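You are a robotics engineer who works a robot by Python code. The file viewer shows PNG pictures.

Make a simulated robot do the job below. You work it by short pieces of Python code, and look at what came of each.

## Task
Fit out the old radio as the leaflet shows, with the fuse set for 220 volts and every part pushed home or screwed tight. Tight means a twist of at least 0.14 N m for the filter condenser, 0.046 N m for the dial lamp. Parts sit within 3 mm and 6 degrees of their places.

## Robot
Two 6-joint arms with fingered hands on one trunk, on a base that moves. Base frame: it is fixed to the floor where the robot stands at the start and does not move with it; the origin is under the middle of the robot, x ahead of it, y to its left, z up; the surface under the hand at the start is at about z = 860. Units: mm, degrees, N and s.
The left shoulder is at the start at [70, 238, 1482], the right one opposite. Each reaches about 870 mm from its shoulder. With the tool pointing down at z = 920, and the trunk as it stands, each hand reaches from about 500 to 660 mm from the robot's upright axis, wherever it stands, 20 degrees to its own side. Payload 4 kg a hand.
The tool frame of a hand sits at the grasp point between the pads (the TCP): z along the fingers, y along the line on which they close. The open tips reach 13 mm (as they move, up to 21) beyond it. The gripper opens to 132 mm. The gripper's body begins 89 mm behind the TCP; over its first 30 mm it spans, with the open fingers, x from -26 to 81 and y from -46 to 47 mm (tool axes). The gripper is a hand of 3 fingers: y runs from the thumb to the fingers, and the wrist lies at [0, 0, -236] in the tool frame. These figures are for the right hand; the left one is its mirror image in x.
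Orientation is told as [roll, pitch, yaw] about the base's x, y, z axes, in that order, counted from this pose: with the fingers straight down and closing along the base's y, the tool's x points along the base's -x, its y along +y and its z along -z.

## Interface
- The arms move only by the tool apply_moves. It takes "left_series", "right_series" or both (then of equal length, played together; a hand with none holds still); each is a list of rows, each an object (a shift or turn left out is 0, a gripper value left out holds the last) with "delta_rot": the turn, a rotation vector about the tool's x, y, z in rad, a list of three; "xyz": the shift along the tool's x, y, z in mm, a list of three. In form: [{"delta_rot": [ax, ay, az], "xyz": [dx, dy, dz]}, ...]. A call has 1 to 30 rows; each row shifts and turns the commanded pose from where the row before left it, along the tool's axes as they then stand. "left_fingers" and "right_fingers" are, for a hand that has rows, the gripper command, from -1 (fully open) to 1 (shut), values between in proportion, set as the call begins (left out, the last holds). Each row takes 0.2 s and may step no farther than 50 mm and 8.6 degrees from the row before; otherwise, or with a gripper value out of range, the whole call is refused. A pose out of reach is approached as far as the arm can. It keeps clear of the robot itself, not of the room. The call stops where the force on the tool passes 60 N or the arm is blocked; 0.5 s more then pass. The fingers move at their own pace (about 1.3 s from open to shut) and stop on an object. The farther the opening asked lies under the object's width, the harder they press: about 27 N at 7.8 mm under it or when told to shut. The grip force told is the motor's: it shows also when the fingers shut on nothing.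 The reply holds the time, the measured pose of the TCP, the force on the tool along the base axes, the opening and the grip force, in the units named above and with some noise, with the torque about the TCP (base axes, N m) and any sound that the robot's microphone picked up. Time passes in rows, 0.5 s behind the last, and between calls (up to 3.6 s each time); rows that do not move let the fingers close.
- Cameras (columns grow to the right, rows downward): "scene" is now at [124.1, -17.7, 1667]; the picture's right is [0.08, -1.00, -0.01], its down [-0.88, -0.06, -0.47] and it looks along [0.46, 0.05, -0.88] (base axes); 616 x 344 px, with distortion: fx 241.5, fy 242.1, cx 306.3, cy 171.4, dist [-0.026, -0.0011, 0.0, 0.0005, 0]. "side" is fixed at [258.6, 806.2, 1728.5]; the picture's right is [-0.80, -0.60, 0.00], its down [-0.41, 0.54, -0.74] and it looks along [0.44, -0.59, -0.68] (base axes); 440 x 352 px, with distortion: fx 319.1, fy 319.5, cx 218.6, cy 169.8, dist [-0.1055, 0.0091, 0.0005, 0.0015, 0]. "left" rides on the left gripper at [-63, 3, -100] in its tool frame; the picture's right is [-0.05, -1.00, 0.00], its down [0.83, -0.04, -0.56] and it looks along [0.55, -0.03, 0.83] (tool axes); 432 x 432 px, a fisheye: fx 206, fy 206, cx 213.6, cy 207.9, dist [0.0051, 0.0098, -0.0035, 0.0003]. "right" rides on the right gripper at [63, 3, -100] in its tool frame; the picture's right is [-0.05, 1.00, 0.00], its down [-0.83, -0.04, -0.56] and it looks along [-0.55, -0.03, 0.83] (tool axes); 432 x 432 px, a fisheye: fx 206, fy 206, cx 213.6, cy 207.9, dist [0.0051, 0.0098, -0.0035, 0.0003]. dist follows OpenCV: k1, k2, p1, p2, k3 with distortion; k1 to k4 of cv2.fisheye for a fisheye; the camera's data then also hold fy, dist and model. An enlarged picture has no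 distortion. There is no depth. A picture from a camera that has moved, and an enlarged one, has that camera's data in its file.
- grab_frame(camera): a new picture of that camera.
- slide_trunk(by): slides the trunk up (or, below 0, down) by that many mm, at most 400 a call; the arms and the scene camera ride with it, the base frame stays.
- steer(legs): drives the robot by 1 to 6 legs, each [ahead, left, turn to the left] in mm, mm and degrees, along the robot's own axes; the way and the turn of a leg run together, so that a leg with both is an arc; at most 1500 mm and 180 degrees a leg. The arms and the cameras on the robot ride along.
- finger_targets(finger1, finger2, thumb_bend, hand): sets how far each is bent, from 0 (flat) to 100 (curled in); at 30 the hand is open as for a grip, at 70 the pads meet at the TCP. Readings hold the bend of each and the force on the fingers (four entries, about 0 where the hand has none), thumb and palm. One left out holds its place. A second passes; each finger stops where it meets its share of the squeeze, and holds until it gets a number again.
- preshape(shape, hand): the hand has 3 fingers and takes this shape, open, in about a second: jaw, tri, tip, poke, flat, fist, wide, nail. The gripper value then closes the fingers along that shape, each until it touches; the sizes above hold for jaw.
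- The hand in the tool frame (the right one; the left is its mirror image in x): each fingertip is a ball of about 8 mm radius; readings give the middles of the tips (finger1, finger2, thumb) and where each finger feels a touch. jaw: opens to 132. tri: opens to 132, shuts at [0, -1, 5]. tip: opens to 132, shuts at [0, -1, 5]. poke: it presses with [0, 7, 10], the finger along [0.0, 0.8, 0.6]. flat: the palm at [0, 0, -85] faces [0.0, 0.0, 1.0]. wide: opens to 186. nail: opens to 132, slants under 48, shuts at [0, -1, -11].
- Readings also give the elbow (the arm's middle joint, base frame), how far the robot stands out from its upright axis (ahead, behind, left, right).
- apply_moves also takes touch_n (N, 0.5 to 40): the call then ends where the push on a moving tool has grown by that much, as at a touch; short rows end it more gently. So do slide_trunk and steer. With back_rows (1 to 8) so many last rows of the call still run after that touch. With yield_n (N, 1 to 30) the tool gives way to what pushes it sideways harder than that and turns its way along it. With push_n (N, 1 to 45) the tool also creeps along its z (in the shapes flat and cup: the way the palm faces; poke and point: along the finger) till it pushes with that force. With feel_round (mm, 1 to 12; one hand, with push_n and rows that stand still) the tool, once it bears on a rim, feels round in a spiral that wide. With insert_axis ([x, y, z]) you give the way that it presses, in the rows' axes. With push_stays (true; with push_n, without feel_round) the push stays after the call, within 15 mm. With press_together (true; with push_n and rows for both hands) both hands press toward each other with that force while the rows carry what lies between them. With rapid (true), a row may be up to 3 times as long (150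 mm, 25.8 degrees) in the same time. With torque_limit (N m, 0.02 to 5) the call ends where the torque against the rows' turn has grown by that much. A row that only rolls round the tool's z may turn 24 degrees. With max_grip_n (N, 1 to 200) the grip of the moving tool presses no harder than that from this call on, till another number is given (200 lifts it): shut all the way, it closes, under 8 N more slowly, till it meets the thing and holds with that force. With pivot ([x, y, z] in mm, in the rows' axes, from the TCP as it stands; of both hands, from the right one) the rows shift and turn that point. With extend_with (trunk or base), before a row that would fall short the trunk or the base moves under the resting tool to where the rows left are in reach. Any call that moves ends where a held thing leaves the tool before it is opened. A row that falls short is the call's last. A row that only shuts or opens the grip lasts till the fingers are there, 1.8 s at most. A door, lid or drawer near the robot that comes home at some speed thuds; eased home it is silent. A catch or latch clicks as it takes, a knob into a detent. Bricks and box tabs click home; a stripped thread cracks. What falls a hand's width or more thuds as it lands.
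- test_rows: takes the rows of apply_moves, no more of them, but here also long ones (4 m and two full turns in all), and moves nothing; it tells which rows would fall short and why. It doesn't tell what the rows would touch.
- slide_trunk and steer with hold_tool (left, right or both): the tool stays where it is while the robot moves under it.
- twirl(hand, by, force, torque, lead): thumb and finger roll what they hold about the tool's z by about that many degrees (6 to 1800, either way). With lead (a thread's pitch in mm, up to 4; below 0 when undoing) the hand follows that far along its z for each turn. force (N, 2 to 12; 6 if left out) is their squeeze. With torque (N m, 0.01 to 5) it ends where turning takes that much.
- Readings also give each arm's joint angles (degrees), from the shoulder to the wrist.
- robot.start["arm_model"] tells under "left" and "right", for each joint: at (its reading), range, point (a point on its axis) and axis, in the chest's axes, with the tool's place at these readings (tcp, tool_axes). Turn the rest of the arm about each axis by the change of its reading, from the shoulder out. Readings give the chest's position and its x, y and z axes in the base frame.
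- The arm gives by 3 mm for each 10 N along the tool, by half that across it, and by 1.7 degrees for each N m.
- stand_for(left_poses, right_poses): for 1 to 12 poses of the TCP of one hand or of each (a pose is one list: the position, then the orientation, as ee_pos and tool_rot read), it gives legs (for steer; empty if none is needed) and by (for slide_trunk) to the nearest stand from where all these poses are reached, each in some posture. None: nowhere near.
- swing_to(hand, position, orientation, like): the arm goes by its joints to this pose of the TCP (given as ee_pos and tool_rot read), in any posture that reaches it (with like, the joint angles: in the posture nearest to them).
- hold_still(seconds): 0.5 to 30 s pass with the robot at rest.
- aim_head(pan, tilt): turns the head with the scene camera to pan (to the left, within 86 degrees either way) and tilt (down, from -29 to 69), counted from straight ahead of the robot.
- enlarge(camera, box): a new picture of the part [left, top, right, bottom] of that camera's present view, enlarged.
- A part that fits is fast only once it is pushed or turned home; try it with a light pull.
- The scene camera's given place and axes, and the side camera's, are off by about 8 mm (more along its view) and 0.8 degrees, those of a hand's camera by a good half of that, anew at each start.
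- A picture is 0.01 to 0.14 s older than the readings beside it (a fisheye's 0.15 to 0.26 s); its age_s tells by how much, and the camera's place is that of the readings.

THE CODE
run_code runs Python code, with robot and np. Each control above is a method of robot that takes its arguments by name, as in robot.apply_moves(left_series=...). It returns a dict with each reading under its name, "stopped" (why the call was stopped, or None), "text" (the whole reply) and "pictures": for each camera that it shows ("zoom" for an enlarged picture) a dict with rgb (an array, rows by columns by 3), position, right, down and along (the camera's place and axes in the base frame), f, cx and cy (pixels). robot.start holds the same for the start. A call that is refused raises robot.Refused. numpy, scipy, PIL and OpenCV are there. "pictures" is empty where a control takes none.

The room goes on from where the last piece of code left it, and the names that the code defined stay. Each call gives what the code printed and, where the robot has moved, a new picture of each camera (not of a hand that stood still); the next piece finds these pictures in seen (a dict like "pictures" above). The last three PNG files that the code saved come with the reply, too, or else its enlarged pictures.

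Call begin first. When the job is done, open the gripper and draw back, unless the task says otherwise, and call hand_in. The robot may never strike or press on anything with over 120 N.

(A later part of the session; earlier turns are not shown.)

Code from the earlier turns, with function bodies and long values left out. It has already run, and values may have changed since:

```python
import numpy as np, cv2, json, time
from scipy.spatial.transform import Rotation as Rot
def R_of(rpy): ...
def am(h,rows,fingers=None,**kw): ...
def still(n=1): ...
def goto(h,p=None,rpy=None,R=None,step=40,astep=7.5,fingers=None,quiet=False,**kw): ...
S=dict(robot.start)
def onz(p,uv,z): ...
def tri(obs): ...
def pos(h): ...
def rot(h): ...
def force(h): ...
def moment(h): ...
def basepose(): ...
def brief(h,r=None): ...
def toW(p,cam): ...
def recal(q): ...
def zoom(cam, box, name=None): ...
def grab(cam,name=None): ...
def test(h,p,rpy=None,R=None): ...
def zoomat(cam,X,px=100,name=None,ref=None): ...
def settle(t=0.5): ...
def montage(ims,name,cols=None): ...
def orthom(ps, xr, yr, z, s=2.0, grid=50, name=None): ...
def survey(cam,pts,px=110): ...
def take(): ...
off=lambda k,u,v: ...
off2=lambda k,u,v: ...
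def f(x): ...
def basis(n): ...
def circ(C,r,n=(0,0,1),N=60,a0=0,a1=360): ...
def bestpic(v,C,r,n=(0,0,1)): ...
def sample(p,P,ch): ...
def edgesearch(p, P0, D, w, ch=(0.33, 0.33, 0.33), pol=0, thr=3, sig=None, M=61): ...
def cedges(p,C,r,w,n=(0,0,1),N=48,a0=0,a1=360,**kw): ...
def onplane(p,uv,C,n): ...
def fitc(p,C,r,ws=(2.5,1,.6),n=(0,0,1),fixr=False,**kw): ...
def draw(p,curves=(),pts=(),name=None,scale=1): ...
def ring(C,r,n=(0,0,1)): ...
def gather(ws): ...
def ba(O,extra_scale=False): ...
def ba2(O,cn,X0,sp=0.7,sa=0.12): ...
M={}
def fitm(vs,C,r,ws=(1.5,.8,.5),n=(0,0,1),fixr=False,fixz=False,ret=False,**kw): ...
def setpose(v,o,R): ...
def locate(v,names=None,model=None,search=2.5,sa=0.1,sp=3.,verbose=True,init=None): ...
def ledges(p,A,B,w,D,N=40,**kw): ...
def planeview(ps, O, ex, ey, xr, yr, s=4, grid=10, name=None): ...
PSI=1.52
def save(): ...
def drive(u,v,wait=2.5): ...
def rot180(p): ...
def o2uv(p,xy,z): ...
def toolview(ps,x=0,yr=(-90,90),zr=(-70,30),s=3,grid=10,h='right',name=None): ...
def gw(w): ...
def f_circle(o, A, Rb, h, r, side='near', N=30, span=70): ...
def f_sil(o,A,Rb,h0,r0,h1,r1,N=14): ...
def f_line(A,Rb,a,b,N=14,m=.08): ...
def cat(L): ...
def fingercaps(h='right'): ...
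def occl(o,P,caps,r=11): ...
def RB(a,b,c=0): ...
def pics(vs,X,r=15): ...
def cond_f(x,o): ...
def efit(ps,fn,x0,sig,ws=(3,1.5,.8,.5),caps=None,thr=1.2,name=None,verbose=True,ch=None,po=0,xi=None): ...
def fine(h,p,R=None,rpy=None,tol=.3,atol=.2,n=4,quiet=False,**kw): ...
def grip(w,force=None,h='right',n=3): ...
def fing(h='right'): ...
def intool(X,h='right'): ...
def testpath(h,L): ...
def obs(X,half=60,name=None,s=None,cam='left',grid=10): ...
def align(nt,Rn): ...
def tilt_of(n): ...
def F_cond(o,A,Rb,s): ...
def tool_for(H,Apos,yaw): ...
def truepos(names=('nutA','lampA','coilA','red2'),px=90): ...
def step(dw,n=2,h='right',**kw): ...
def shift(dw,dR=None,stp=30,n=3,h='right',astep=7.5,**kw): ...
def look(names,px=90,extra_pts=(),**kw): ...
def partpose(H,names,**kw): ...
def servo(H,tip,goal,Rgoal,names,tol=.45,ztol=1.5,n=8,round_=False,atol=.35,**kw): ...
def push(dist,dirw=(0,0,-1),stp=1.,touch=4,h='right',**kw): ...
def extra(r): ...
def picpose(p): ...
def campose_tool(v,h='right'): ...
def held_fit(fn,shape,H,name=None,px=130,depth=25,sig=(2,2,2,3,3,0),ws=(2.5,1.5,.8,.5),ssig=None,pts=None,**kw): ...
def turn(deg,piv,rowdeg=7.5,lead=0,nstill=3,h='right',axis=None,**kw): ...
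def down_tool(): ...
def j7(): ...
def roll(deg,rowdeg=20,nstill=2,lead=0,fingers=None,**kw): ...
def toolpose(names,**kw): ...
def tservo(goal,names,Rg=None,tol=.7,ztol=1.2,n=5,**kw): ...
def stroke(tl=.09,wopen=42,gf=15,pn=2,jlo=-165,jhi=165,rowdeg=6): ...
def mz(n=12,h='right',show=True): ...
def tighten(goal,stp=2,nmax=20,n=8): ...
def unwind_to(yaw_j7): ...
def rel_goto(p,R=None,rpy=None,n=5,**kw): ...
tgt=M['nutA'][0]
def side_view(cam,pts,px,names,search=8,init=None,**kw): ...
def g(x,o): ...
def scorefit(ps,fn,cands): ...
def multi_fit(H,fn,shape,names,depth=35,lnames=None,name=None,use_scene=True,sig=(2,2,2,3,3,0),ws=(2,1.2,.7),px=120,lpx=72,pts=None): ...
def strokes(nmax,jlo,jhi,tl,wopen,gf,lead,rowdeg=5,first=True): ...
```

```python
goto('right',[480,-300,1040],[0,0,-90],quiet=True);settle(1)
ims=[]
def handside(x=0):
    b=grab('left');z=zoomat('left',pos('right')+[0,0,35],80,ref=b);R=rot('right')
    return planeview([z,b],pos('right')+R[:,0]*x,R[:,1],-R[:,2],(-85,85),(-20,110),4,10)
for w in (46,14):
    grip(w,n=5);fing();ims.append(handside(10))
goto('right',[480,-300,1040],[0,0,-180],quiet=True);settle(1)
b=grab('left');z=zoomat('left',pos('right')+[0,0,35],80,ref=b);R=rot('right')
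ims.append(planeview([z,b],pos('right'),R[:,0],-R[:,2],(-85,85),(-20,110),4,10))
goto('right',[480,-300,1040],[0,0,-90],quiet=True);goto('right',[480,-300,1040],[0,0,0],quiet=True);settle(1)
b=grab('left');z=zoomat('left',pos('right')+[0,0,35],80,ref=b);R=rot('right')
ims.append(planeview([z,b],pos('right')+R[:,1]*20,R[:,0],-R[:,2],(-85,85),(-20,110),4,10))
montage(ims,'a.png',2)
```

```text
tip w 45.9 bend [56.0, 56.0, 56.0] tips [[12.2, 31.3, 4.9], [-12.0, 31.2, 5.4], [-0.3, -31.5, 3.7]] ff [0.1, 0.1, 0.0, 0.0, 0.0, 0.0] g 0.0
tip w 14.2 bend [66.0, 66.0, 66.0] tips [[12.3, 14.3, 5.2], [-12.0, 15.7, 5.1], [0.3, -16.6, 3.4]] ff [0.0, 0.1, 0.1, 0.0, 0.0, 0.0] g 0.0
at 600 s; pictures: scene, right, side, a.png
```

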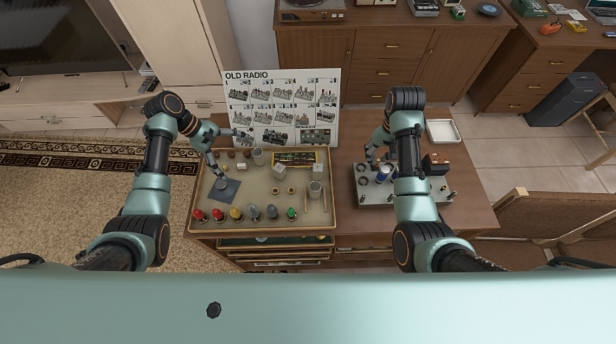

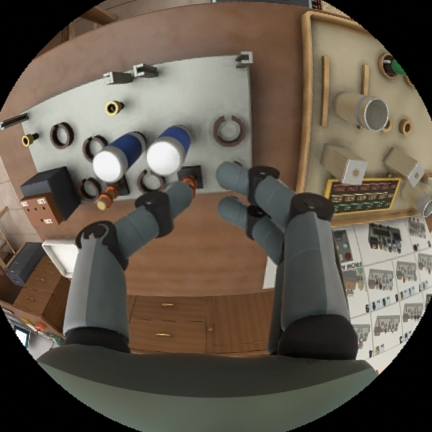

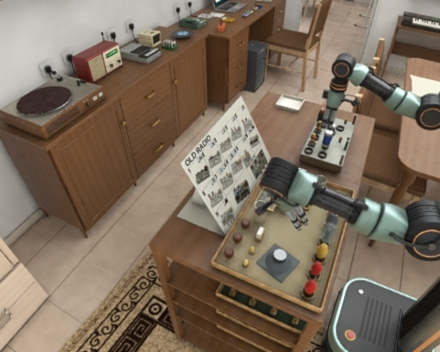

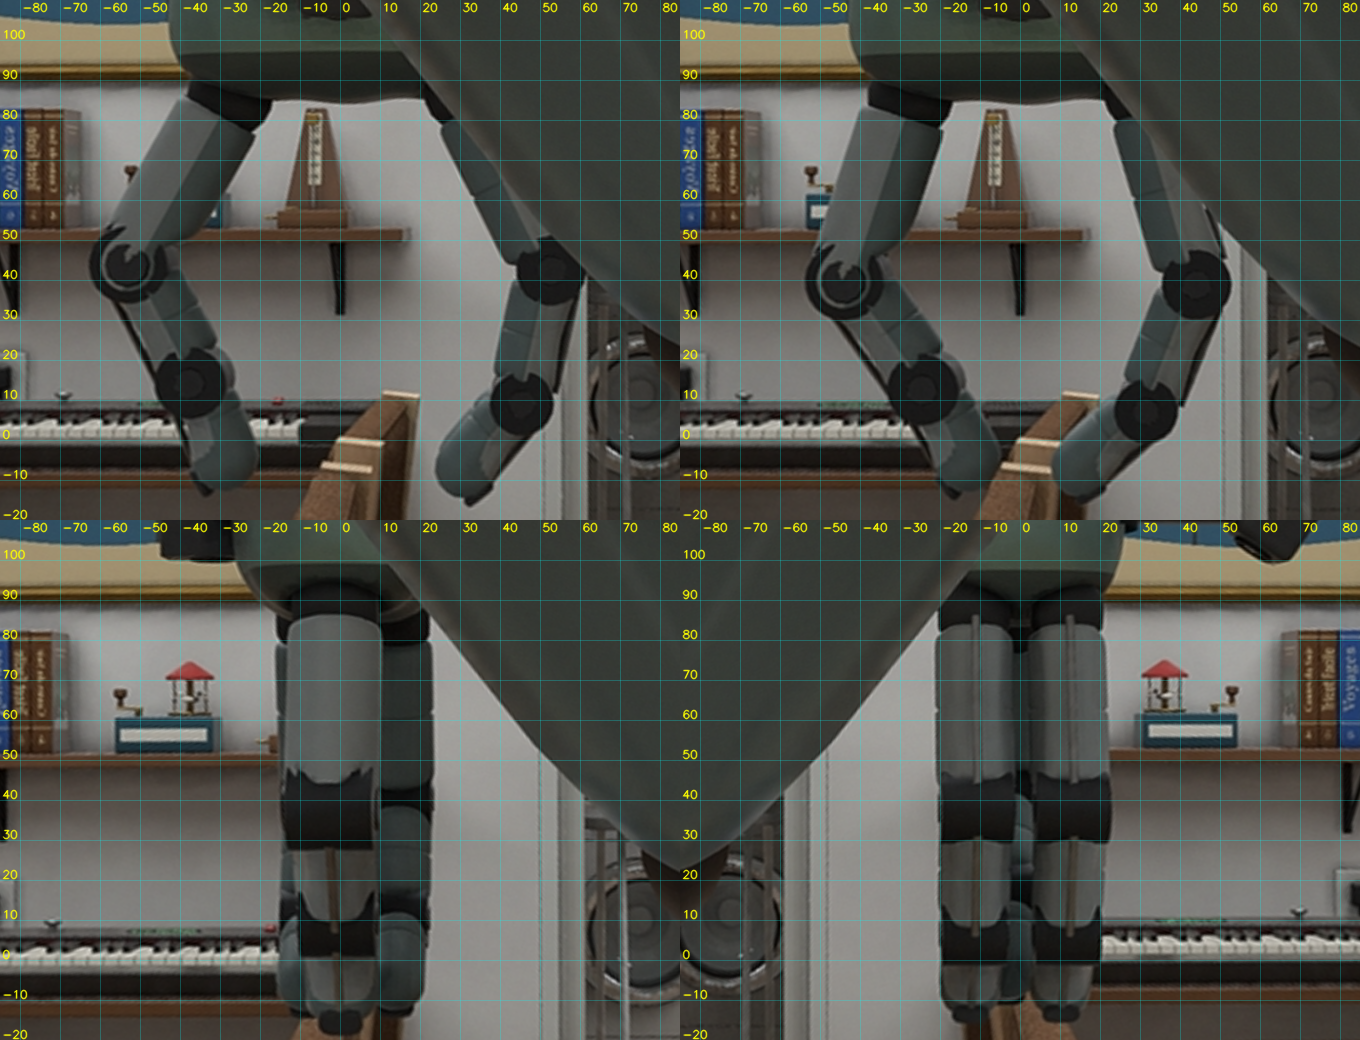

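```python
h15=r'''
def handsph(yf,yt):
    """spheres (x,y,z,r) of the right hand in its tool frame; yf finger tip y, yt thumb tip |y|"""
    L=[]
    def chain(pts,rs):
        for (a,ra),(b,rb) in zip(zip(pts[:-1],rs[:-1]),zip(pts[1:],rs[1:])):
            for s in np.linspace(0,1,6): L.append(np.r_[np.array(a)*(1-s)+np.array(b)*s,ra*(1-s)+rb*s])
    for x in(12,-12):
        chain([(x,yf,5),(x,yf+14,-9),(x,35.5+.5*yf,-42),(x,28,-88)],[8,9.5,10.5,11]);L.append(np.array([x,yf+1.5,12,3.]))
    chain([(0,-yt,4),(0,-yt-8.7,-14.5),(0,-36-.59*yt,-43),(0,-28,-88)],[8.3,10,11.5,12]);L.append(np.array([0,-yt-3,11,3.]))
    for y in(-22,0,22): L.append(np.array([0,y,-112,28.]))
    L+= [np.array([63,3,-114,19.]),np.array([40,0,-125,16.]),np.array([0,0,-160,42.]),np.array([0,0,-205,45.]),np.array([0,0,-236,55.])]
    return np.array(L)
def hs(w): return handsph(w/2+8,w/2+8.5)
def sdf(o,P):
    if o[0]=='cyl':
        _,x,y,r,z0,z1=o;q=np.stack([np.hypot(P[:,0]-x,P[:,1]-y)-r,abs(P[:,2]-(z0+z1)/2)-(z1-z0)/2],1)
    elif o[0]=='box':
        _,x,y,a,b,ang,z0,z1=o;c,s=np.cos(np.radians(ang)),np.sin(np.radians(ang));dx,dy=P[:,0]-x,P[:,1]-y
        q=np.stack([abs(c*dx+s*dy)-a,abs(-s*dx+c*dy)-b,abs(P[:,2]-(z0+z1)/2)-(z1-z0)/2],1)
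    else:
        _,C,Rb,hf=o;q=abs((P-C)@Rb)-np.array(hf)
    return np.linalg.norm(np.maximum(q,0),axis=1)+np.minimum(q.max(1),0)
def clear(P,R,sph,skip=(),top=3):
    R=R_of(R) if np.ndim(R)==1 else R
    W=np.array(P)+sph[:,:3]@R.T
    d={n:float((sdf(o,W)-sph[:,3]).min()) for n,o in OB.items() if n not in skip}
    return [(n,round(d[n],1)) for n in sorted(d,key=d.get)[:top]]
def pathclear(L,sph,skip=(),start=None):
    p,R=(pos('right'),rot('right')) if start is None else start;best={}
    for q,Q in L:
        Q=R_of(Q) if np.ndim(Q)==1 else Q;q=np.array(q,float);rv=Rot.from_matrix(Q@R.T).as_rotvec()
        n=int(max(2,np.linalg.norm(q-p)/4,np.degrees(np.linalg.norm(rv))/4))
        for s in np.linspace(0,1,n+1):
            for k,d in clear(p+(q-p)*s,Rot.from_rotvec(rv*s).as_matrix()@R,sph,skip): best[k]=min(best.get(k,1e9),d)
        p,R=q,Q
    return [(k,best[k]) for k in sorted(best,key=best.get)[:3]]
def partsph(H,prof):
    return np.array([np.r_[H[0]+H[1]@[0,0,h],r] for h,r in prof])
def ledge(p):
    return p
'''
open('/workdir/h15.py','w').write(h15);exec(h15)
def cyl(n,r,z1,z0=905): return ('cyl',M[n][0][0],M[n][0][1],r,z0,z1)
OB=dict(table=('box',560,-190,280,530,0,800,863),chassis=('box',470,-415,81,161,PSI,863,905),
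 condA=cyl('nutA',16.2,984),condB=cyl('nutB',16.2,984),coilA=cyl('coilA',10,959),coilB=cyl('coilB',10,959),
 lampA=cyl('lampA',8,931),lampB=cyl('lampB',8,931),trafo=('box',524,-537,31,32,PSI,905,957),fusepanel=('box',530.5,-539,22,31,PSI,950,966),
 post1=('box',395.3,-269.5,5.3,4.7,PSI,905,955.5),post2=('box',397.6,-356.5,5.3,4.7,PSI,905,955.5),post3=('box',398.3,-386.7,5.3,4.7,PSI,905,955.5),post4=('box',402.7,-552,5.3,4.7,PSI,905,955.5))
for n in('red1','red2','amber','blue','black','green'): OB['s_'+n]=cyl(n,18,916)
goto('right',[510,-380,1065],[0,0,0],quiet=True)
drive(-20,540)
goto('right',[530,230,1030],[0,0,0]);settle(1)
TP2=[[545,240,885],[543,290,885],[550,175,885],[595,170,885],[593,240,885],[590,305,885],[460,230,880],[350,165,900],[350,230,900],[350,295,900],[575,106,900]]
L1=survey('right',TP2,80)
orthom(L1,[380,640],[80,350],880,s=3.5,grid=20,name='a.png');
```

```text
base [-14.48 530.45   0.  ]
right t 608.1 pos [ 529.5  229.6 1028.8] rot [0.  0.  0.2] F [ 0.1  0.3 -0.2] M [0.03 0.01 0.03] w 14.2 g 0.0 stop None
at 609 s; pictures: scene, right, left, side, a.png
```

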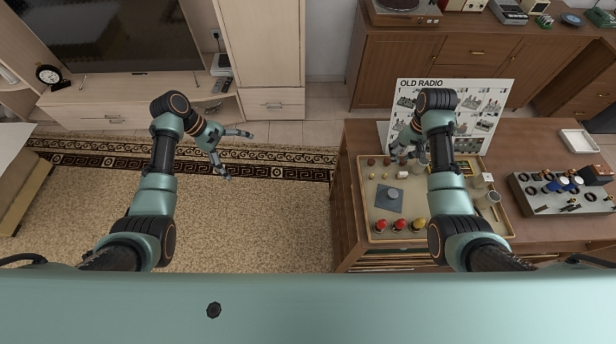

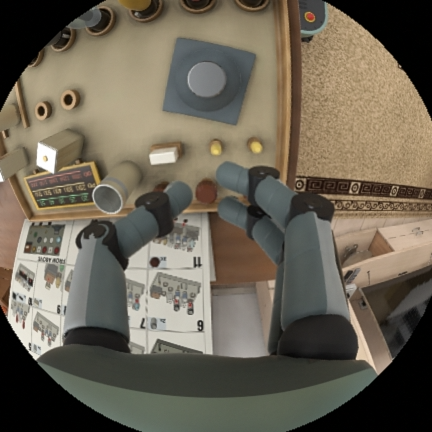

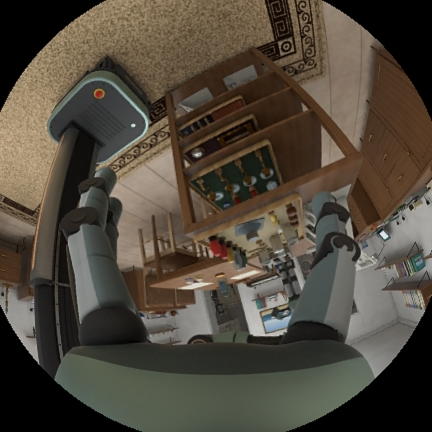

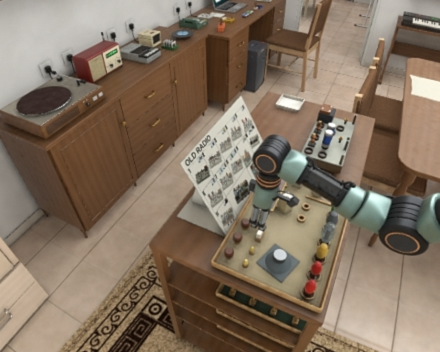

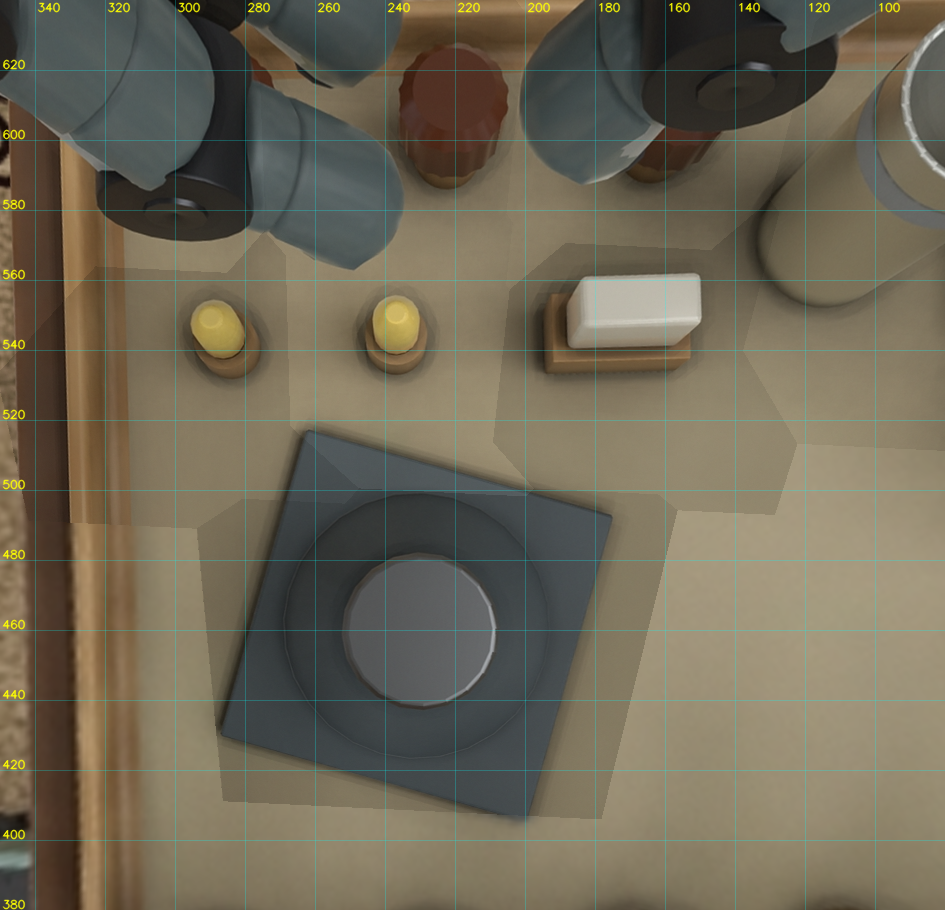

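```python
grip(70,n=2)
LV=[L1]
for p,rpy in [([560,150,1030],[0,0,0]),([430,215,1020],[0,0,0]),([480,230,985],[0,-35,0])]:
    t=test('right',p,rpy);print(t)
    if 'every' in t:
        goto('right',p,rpy,quiet=True);settle(1.5);LV.append(survey('right',TP2,72))
montage(LV[-1][1:9],'a.png',4)
montage([obs([543,283,888],25),obs([592,285,890],30),obs([460,230,890],60)],'b.png',3)
```

```text
every row is in reach
every row is in reach
every row is in reach
at 619 s; pictures: scene, right, side, a.png, b.png
```

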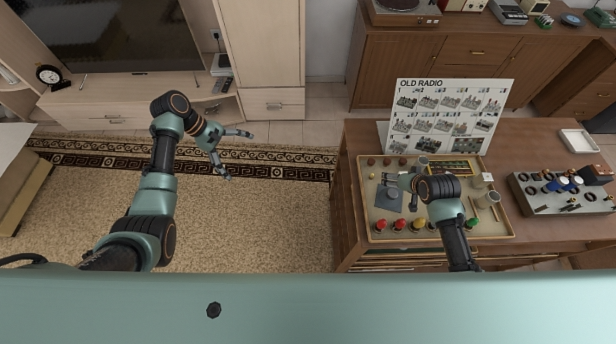

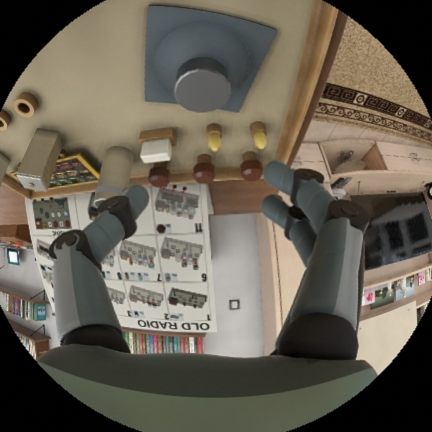

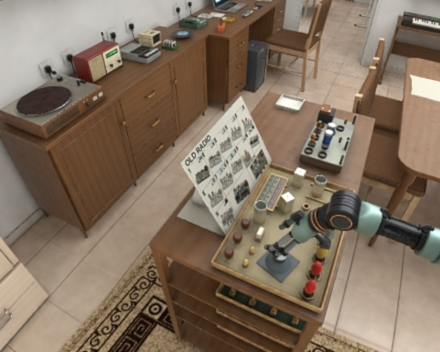

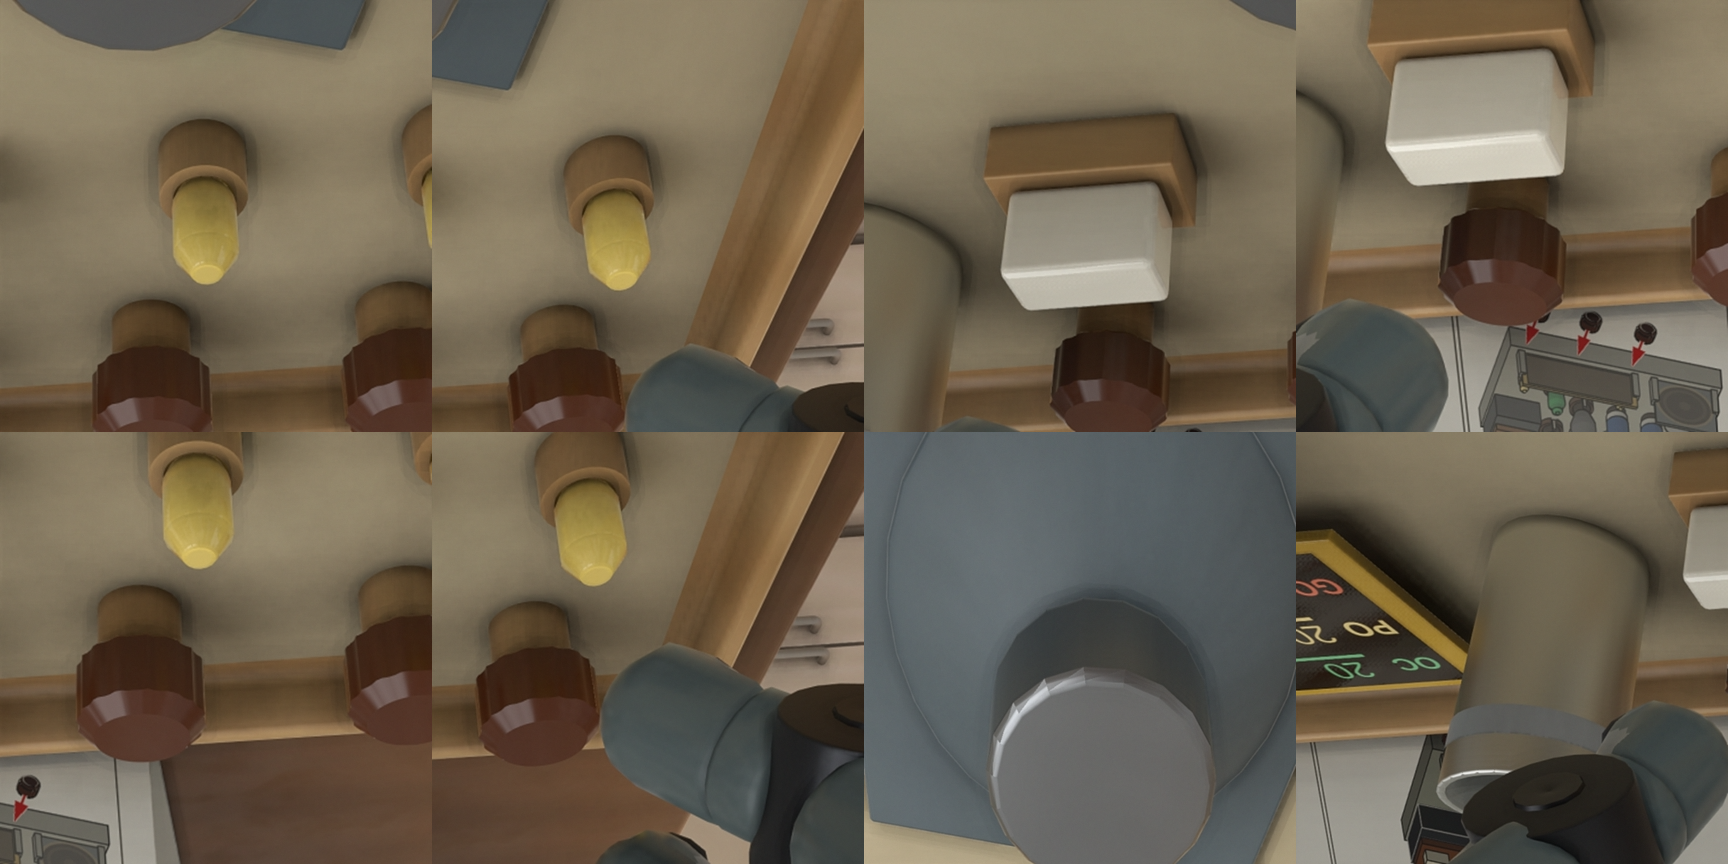

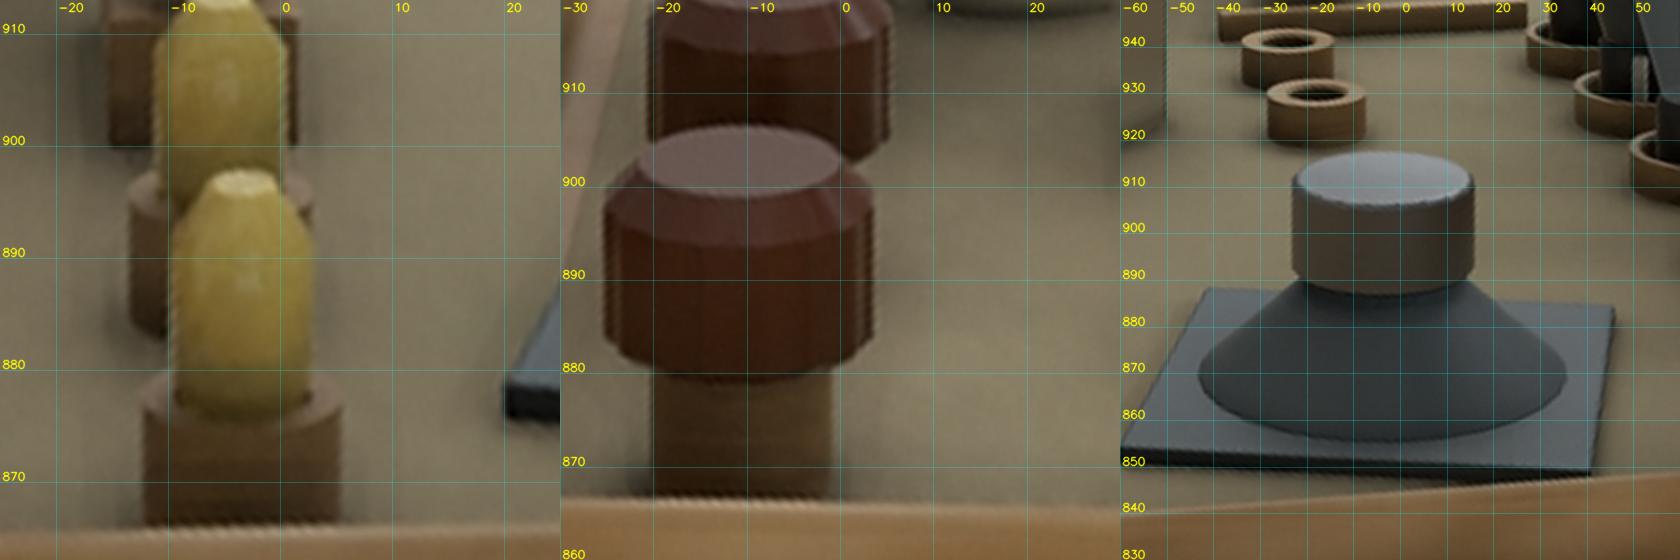

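```python
def F_lamp(o,A,Rb,s):
    rt,h1,r1,h2,r2=s
    return cat([f_circle(o,A,Rb,0,rt,'all',N=16),f_sil(o,A,Rb,-h1-.5,r1,-h2,r2,N=14)])
def lamp_in_holder(x,o):
    A=x[:3];Rb=RB(x[3],x[4]);I=np.eye(3);B=A+Rb[:,2]*(-x[11])
    return cat([F_lamp(o,A,Rb,x[5:10]),f_circle(o,B,I,0,x[10],N=20,span=100),f_sil(o,B,I,-1,x[10],-9,x[10],N=6)])
LP={}
for n,c in dict(l1=[541.5,236.5],l2=[540.5,283.5]).items():
    ps=pics(LV,c+[890])
    x=efit(ps,lamp_in_holder,c+[898,0,0,2.9,7,6.2,17,5.9,8.9,19.5],[3,3,3,2,2,.5,0,.5,0,.5,.5,2],ws=(2,1.5,1,.6,.4),po=.8,name='a.png' if n=='l1' else 'b.png');LP[n]=x
```

```text
efit [540.99 236.68 898.71   0.27  -3.71   3.01   7.     6.25  17.     6.31   8.72  19.77] sd [0.66 0.41 1.03 0.1  0.17 0.03 0.04 0.04 0.04 0.14] n 287 inl 0.84 ('off', [[-0.1, 0.1, 1.4], [0.2, 0.7, 0.5], [-0.1, 0.5, -2.1], [0.1, -1.3, 0.2]])
efit [540.09 283.91 898.32  -1.57  -1.45   3.14   7.     5.83  17.     5.47   7.98  19.31] sd [0.66 0.51 1.03 0.2  0.21 0.03 0.05 0.04 0.05 0.17] n 203 inl 0.83 ('off', [[0.3, -0.3, 0.5], [0.3, 1.9, 0.9], [-1.0, -0.9, -1.1], [0.5, -0.6, -0.4]])
at 619 s; pictures: a.png, b.png
```

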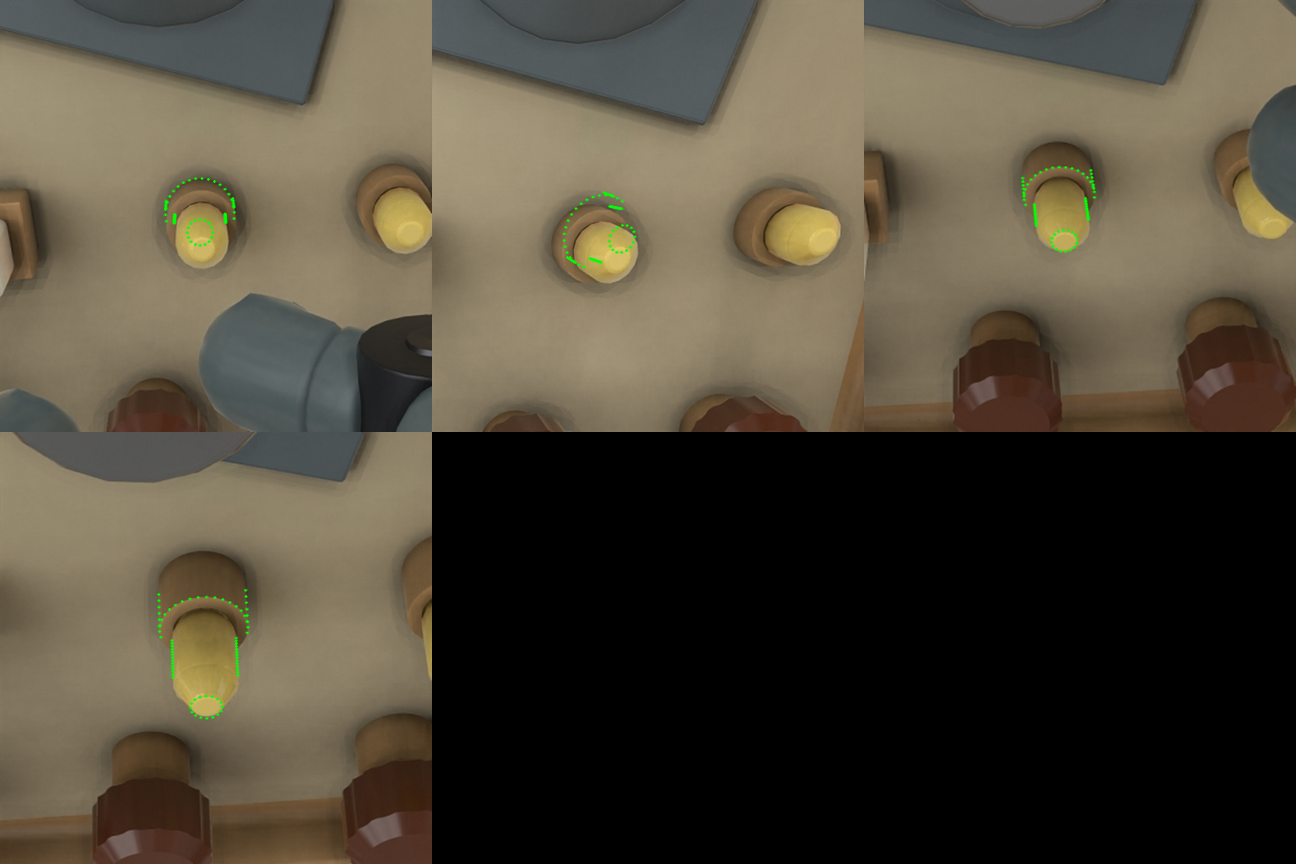

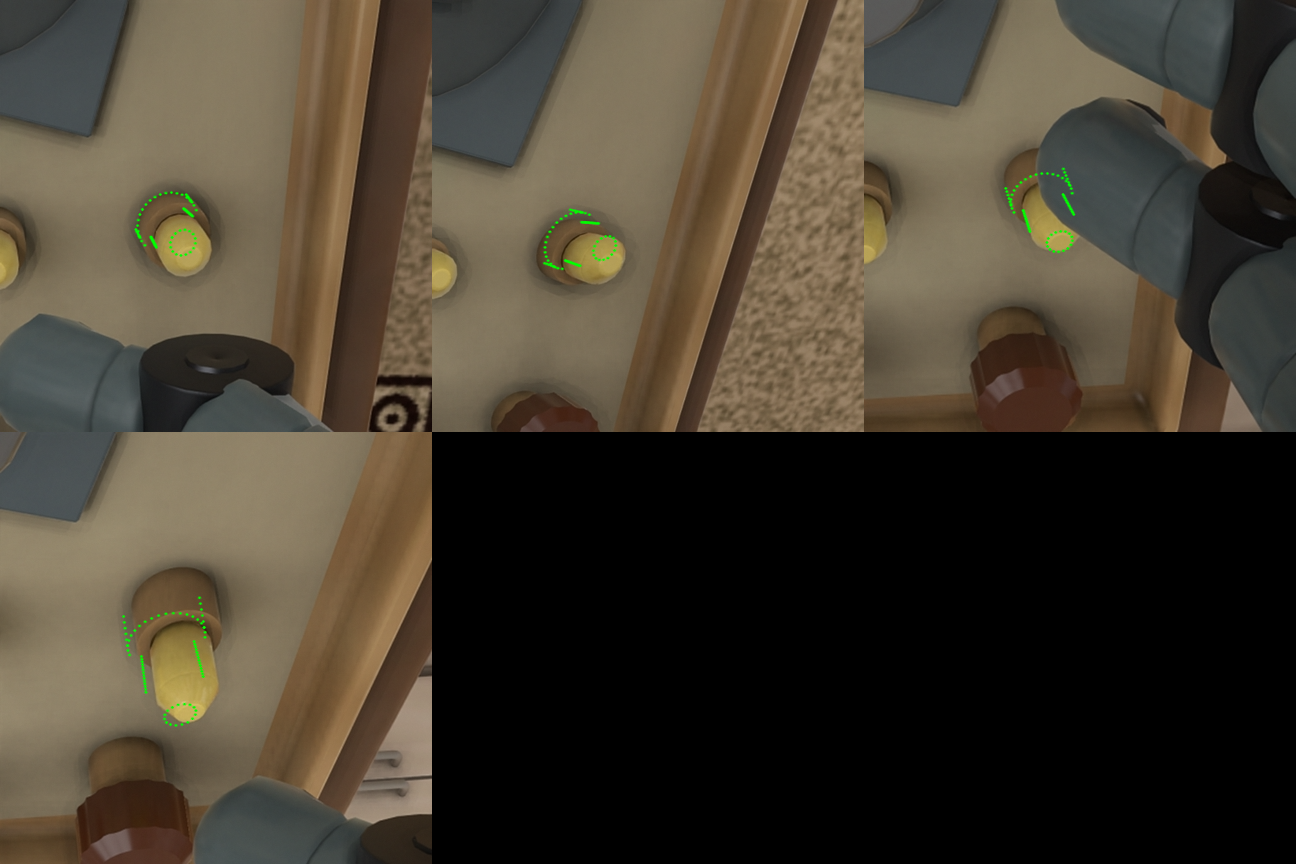

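```python
for n,c,uv in [('l1',[541.5,236.5],[(201,246),(180,257),(199,240),(207,275)]),('l2',[540.5,283.5],[(186,257),(178,261),None,(189,280)])]:
    ps=pics(LV,c+[890]);X,e=tri([(p,q) for p,q in zip(ps,uv) if q]);print(X,e)
    x=efit([p for p,q in zip(ps,uv) if q],lamp_in_holder,list(X)+[0,0,2.7,7,6.2,17,5.9,8.9,19.5],[3,3,3,2,2,.3,0,.3,0,.3,.3,2],ws=(1.5,1.2,.8,.5,.4),po=.8,name='a.png' if n=='l1' else 'b.png');LP[n]=x
```

```text
[545.83 236.75 894.14] [0.39 1.13 0.48 1.46]
efit [545.84 237.09 894.81  -0.    -0.01   3.01   7.     6.44  17.     6.41   8.94  18.84] sd [0.67 0.41 1.02 0.08 0.16 0.02 0.04 0.04 0.04 0.12] n 303 inl 0.97 ('off', [[0.0, 0.1, -0.2], [-0.2, 0.3, 0.3], [-0.1, 0.5, -0.2], [0.3, -1.0, 0.1]])
[544.33 286.81 894.3 ] [0.78 0.45 1.  ]
efit [544.52 287.04 894.48   0.21  -0.     3.19   7.     6.47  17.     6.38   8.96  18.72] sd [0.67 0.59 1.1  0.15 0.16 0.03 0.04 0.04 0.05 0.14] n 223 inl 0.96 ('off', [[-0.1, 0.3, -0.1], [-0.2, 0.5, 0.1], [0.3, -0.8, -0.0]])
at 619 s; pictures: a.png, b.png
```

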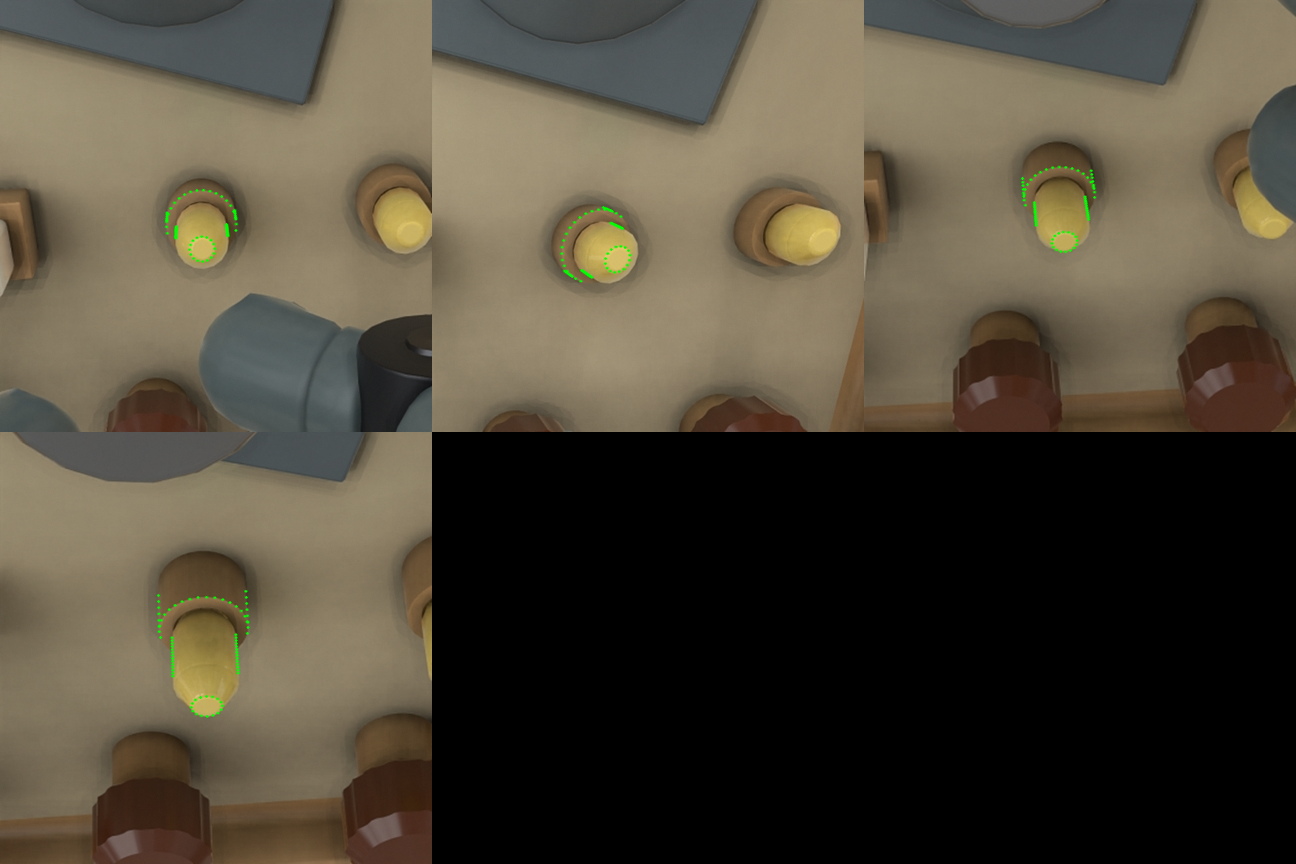

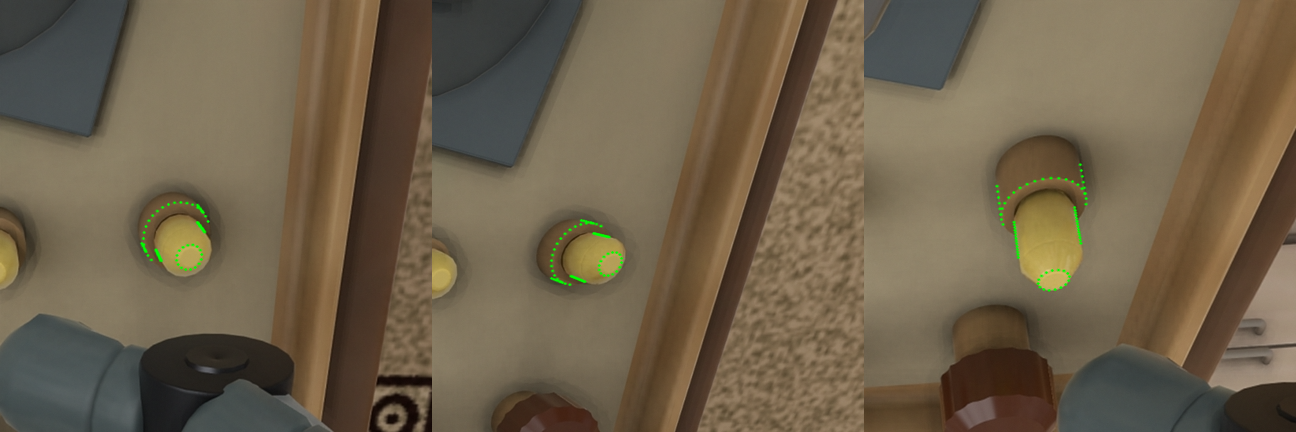

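```python
LS=[3.05,7,6.44,17,6.41]
OB.update(tray=('box',472,80,165,255,1.5,860,866),rimL=('box',472,328,165,6,1.5,860,881),rimB=('box',638,82,6,255,1.5,860,881),rimF=('box',306,76,6,255,1.5,860,881),rimR=('box',478,-168,165,6,1.5,860,881),
 t_lamp1=('cyl',545.8,237.1,6.5,865,895),t_lamp2=('cyl',544.5,287,6.5,865,895),t_lh1=('cyl',545.8,237.1,9,865,876),t_lh2=('cyl',544.5,287,9,865,876),
 t_fuse=('box',548,173,8,17,1.5,865,896),t_k1=('cyl',599,162,14.7,865,901),t_k2=('cyl',598,222,14.7,865,901),t_k3=('cyl',596,287,14.7,865,901),
 t_spk=('cyl',460,230,20,865,910),t_spkc=('cyl',460,230,32,865,880),t_sh1=('cyl',576.2,107.5,20,865,939),t_sh2=('cyl',436,-104.4,20,865,939),
 t_can1=('box',513.7,25.5,16.5,16.5,-32,865,935),t_can2=('box',514.1,-113.3,16.5,16.5,-3,865,935),t_dial=('box',587,-28,36,90,1.5,865,877),
 leaflet=('obb',np.array([745.,35,1010]),Rot.from_euler('zy',[1.5,28],degrees=True).as_matrix(),[5,230,175]))
for i,vv in enumerate([-22,40,102,164,226,288]): OB['t_v%d'%i]=('cyl',355-i*1.3,vv,[13,19,21,17,16,16][i],865,[935,960,965,950,950,950][i])
def find_part(fn,x0,sig,pt,px=72,name=None,ws=(2,1.2,.7,.4)):
    v=survey('right',[pt],px);P,R=picpose(v[0])
    x=efit(v[1:],fn,x0,sig,ws=ws,name=name,caps=fingercaps());return x,P,R
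def pick_servo(fn,x0,sig,off,Rg,tol=.6,ztol=1.,n=5,dz=-8,**kw):
    """servo until part origin minus TCP (world) equals off"""
    for i in range(n):
        x,P,R=find_part(fn,x0,sig,np.array(x0[:3])+[0,0,dz],**kw);e=x[:3]-np.array(off)-P;rv=Rot.from_matrix(Rg@R.T).as_rotvec()
        print(' pick err',e.round(2),np.degrees(rv).round(1));x0=list(x[:3])+list(x0[3:])
        if np.linalg.norm(e[:2])<tol and abs(e[2])<ztol and np.degrees(np.linalg.norm(rv))<.4: return x
        if i==n-1: return x
        shift(e*(1 if np.linalg.norm(e)>2.5 else .6),Rot.from_rotvec(rv*(np.degrees(np.linalg.norm(rv))>.25)).as_matrix(),stp=8,n=5)
g=[545.8,234.3,889.7];print(clear(g,[0,0,0],hs(24),skip=['t_lamp1']),testpath('right',[([530,234,1000],[0,0,0]),(g,[0,0,0])]))
goto('right',[530,234,1000],[0,0,0],quiet=True);grip(24,n=2)
rel_goto([545.8,234.3,915],rpy=[0,0,0],stp=20)
sg=[2,2,.7,0,0,0,0,0,0,0,0,0]
x=pick_servo(lamp_in_holder,[545.8,237.1,894.7,0,0]+LS+[8.94,18.8],sg,[0,2.7,-19],R_of([0,0,0]),ztol=3,name='a.png')
```

```text
[('t_lamp2', 6.0), ('t_lh1', 6.8), ('t_fuse', 7.2)] every row is in reach
right t 624.0 pos [545.  236.6 914.6] rot [-0.2  0.2 -0.3] F [ 0.9  0.1 -0.9] M [ 0.06 -0.04  0.01] w 24.1 g 0.0 stop None
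   | right_mean force: [0.09, -0.13, -0.19]
efit [545.09 238.61 894.5    0.     0.     3.05   7.     6.44  17.     6.41   8.94  18.8 ] sd [0.1  0.02 0.26] n 64 inl 0.95 
 pick err [-0.98 -0.19 -0.57] [-0.  -0.2  0.2]
efit [544.47 237.62 894.36   0.     0.     3.05   7.     6.44  17.     6.41   8.94  18.8 ] sd [0.14 0.04 0.34] n 49 inl 0.92 
 pick err [ 0.09 -0.19 -0.23] [ 0.  -0.3 -0.2]
at 625 s; pictures: scene, right, side, a.png
```

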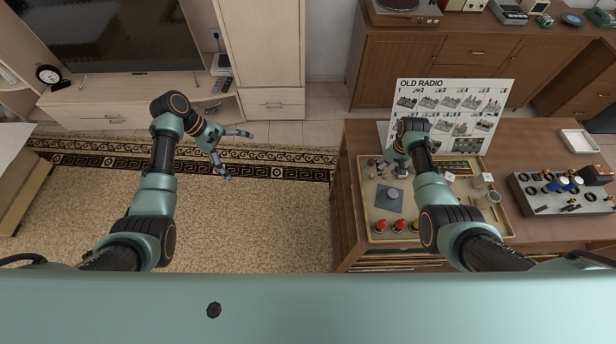

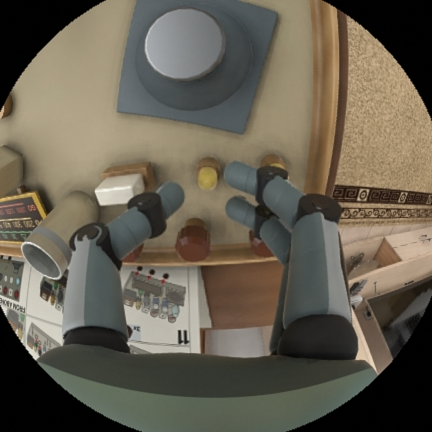

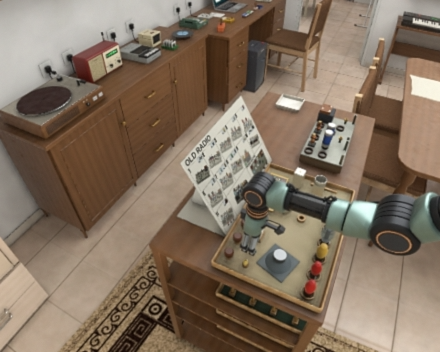

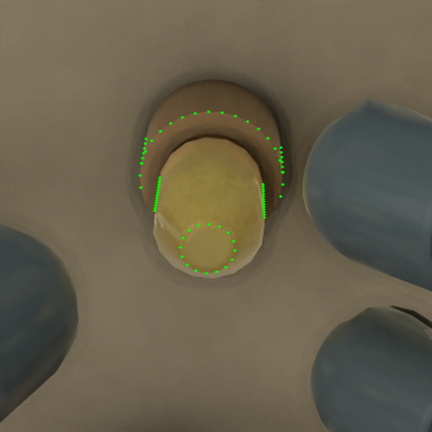

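```python
shift([0,0,-24],stp=6,n=4,touch_n=3);brief('right')
x=pick_servo(lamp_in_holder,list(x),sg,[0.3,2.7,5],R_of([0,0,0]),ztol=1.1,tol=.7,name='b.png')
r=grip(None,6,n=14);brief('right');fing();print(S.get('right_touch'))
zoomat('right',x[:3]-[0,0,8],72,'a.png');
```

```text
right t 627.2 pos [545.2 235.7 890.7] rot [-0.1  0.2  0.2] F [0.1 0.5 1. ] M [-0.04 -0.04 -0.01] w 24.1 g 0.1 stop None
efit [544.5  237.57 894.5    0.     0.     3.05   7.     6.44  17.     6.41   8.94  18.8 ] sd [0.11 0.02 0.22] n 65 inl 0.91 
 pick err [-0.53  0.25 -1.34] [ 0.  -0.1 -0.2]
efit [545.91 238.14 895.69   0.     0.     3.05   7.     6.44  17.     6.41   8.94  18.8 ] sd [0.12 0.02 0.22] n 63 inl 0.9 
 pick err [ 0.06  0.71 -1.09] [-0.   0.4  0.4]
efit [546.22 238.29 894.48   0.     0.     3.05   7.     6.44  17.     6.41   8.94  18.8 ] sd [0.11 0.02 0.22] n 63 inl 0.9 
 pick err [ 0.09  0.34 -0.08] [ 0.1 -0.2 -0.2]
right t 633.4 pos [544.5 233.9 890.3] rot [-0.1  0.3  0.2] F [-0.1 -0.1  0.9] M [-0.03  0.   -0.01] w 3.2 g 6.5 stop None
tip w 3.2 bend [71.0, 69.0, 69.0] tips [[11.8, 7.3, 4.4], [-11.6, 9.6, 4.3], [-0.2, -10.0, 3.7]] ff [2.0, 3.4, 0.0, 0.0, 6.0, 0.0] g 6.5
[[5.1, 4.8, 4.9], [-5.9, 6.7, 4.3], [-0.6, -3.0, 5.2]]
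at 633 s; pictures: scene, right, side, b.png, a.png
```

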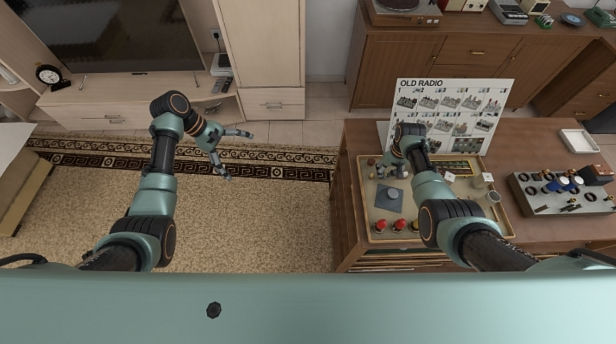

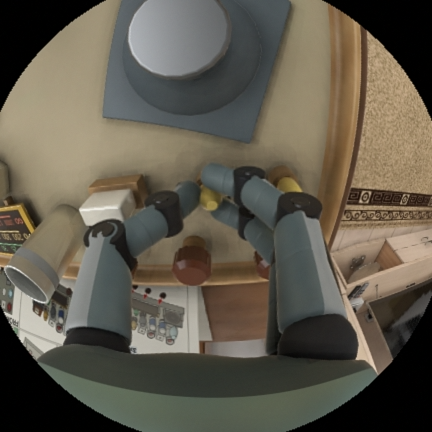

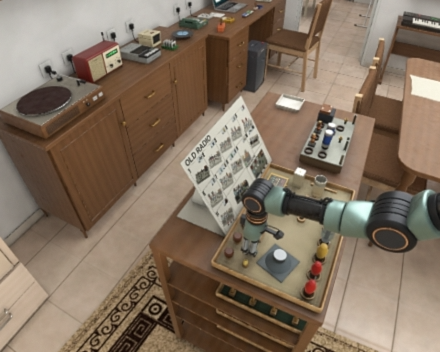

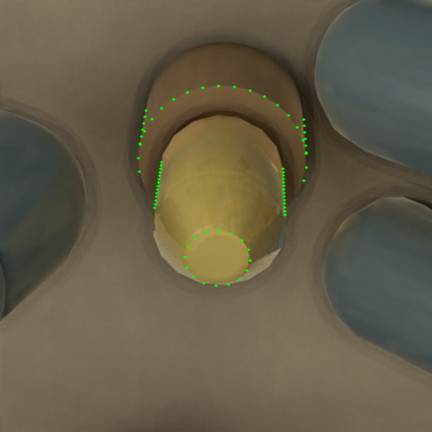

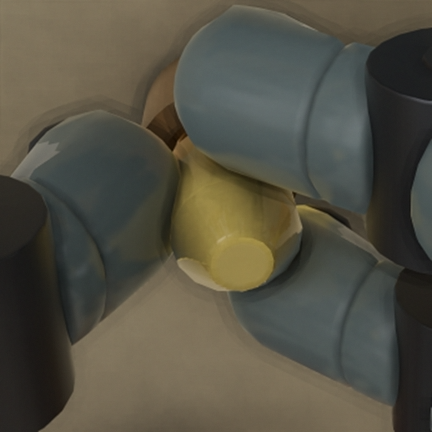

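```python
r=am('right',[{'xyz':[0,0,-3]}]*7+still(2));brief('right');extra(r);fing()
goto('right',[540,235,980],quiet=True)
goto('right',[490,300,1000],[0,0,0],quiet=True);settle(1.5)
def lview(X,px=54):
    b=grab('left');return zoomat('left',X,px,ref=b)
def lamp_views():
    P,R=picpose(grab('right'));X=P+R@[0,2.7,10]
    l=lview(X);z=zoomat('right',X-R[:,2]*8,60)
    return dict(P=P,R=R,l=l,z=z)
LW=[lamp_views()]
goto('right',[490,300,1000],[0,0,-90],quiet=True);settle(1.5);LW.append(lamp_views());fing()
montage([planeview(LW[0]['l'],LW[0]['P'],LW[0]['R'][:,0],-LW[0]['R'][:,2],(-25,25),(-35,15),9,5),planeview(LW[1]['l'],LW[1]['P'],LW[1]['R'][:,1],-LW[1]['R'][:,2],(-25,25),(-35,15),9,5),LW[1]['z']],'a.png')
```

```text
right t 635.3 pos [543.7 235.8 911.9] rot [-0.1  0.3  0.1] F [-0.3  0.2  0.9] M [0.02 0.03 0.03] w 2.8 g 6.0 stop None
   | right_mean force: [0.3, 0.38, -0.2]
tip w 2.8 bend [71.0, 68.0, 69.0] tips [[11.8, 7.3, 4.4], [-12.4, 9.9, 5.9], [-0.2, -10.0, 3.7]] ff [2.2, 3.8, 0.1, 0.0, 5.2, 0.1] g 6.0
tip w 2.7 bend [71.0, 68.0, 69.0] tips [[11.9, 5.9, 3.4], [-12.4, 9.9, 5.9], [0.3, -9.2, 4.2]] ff [2.3, 4.1, 0.1, 0.1, 5.1, 0.0] g 6.1
at 643 s; pictures: scene, right, side, a.png
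```

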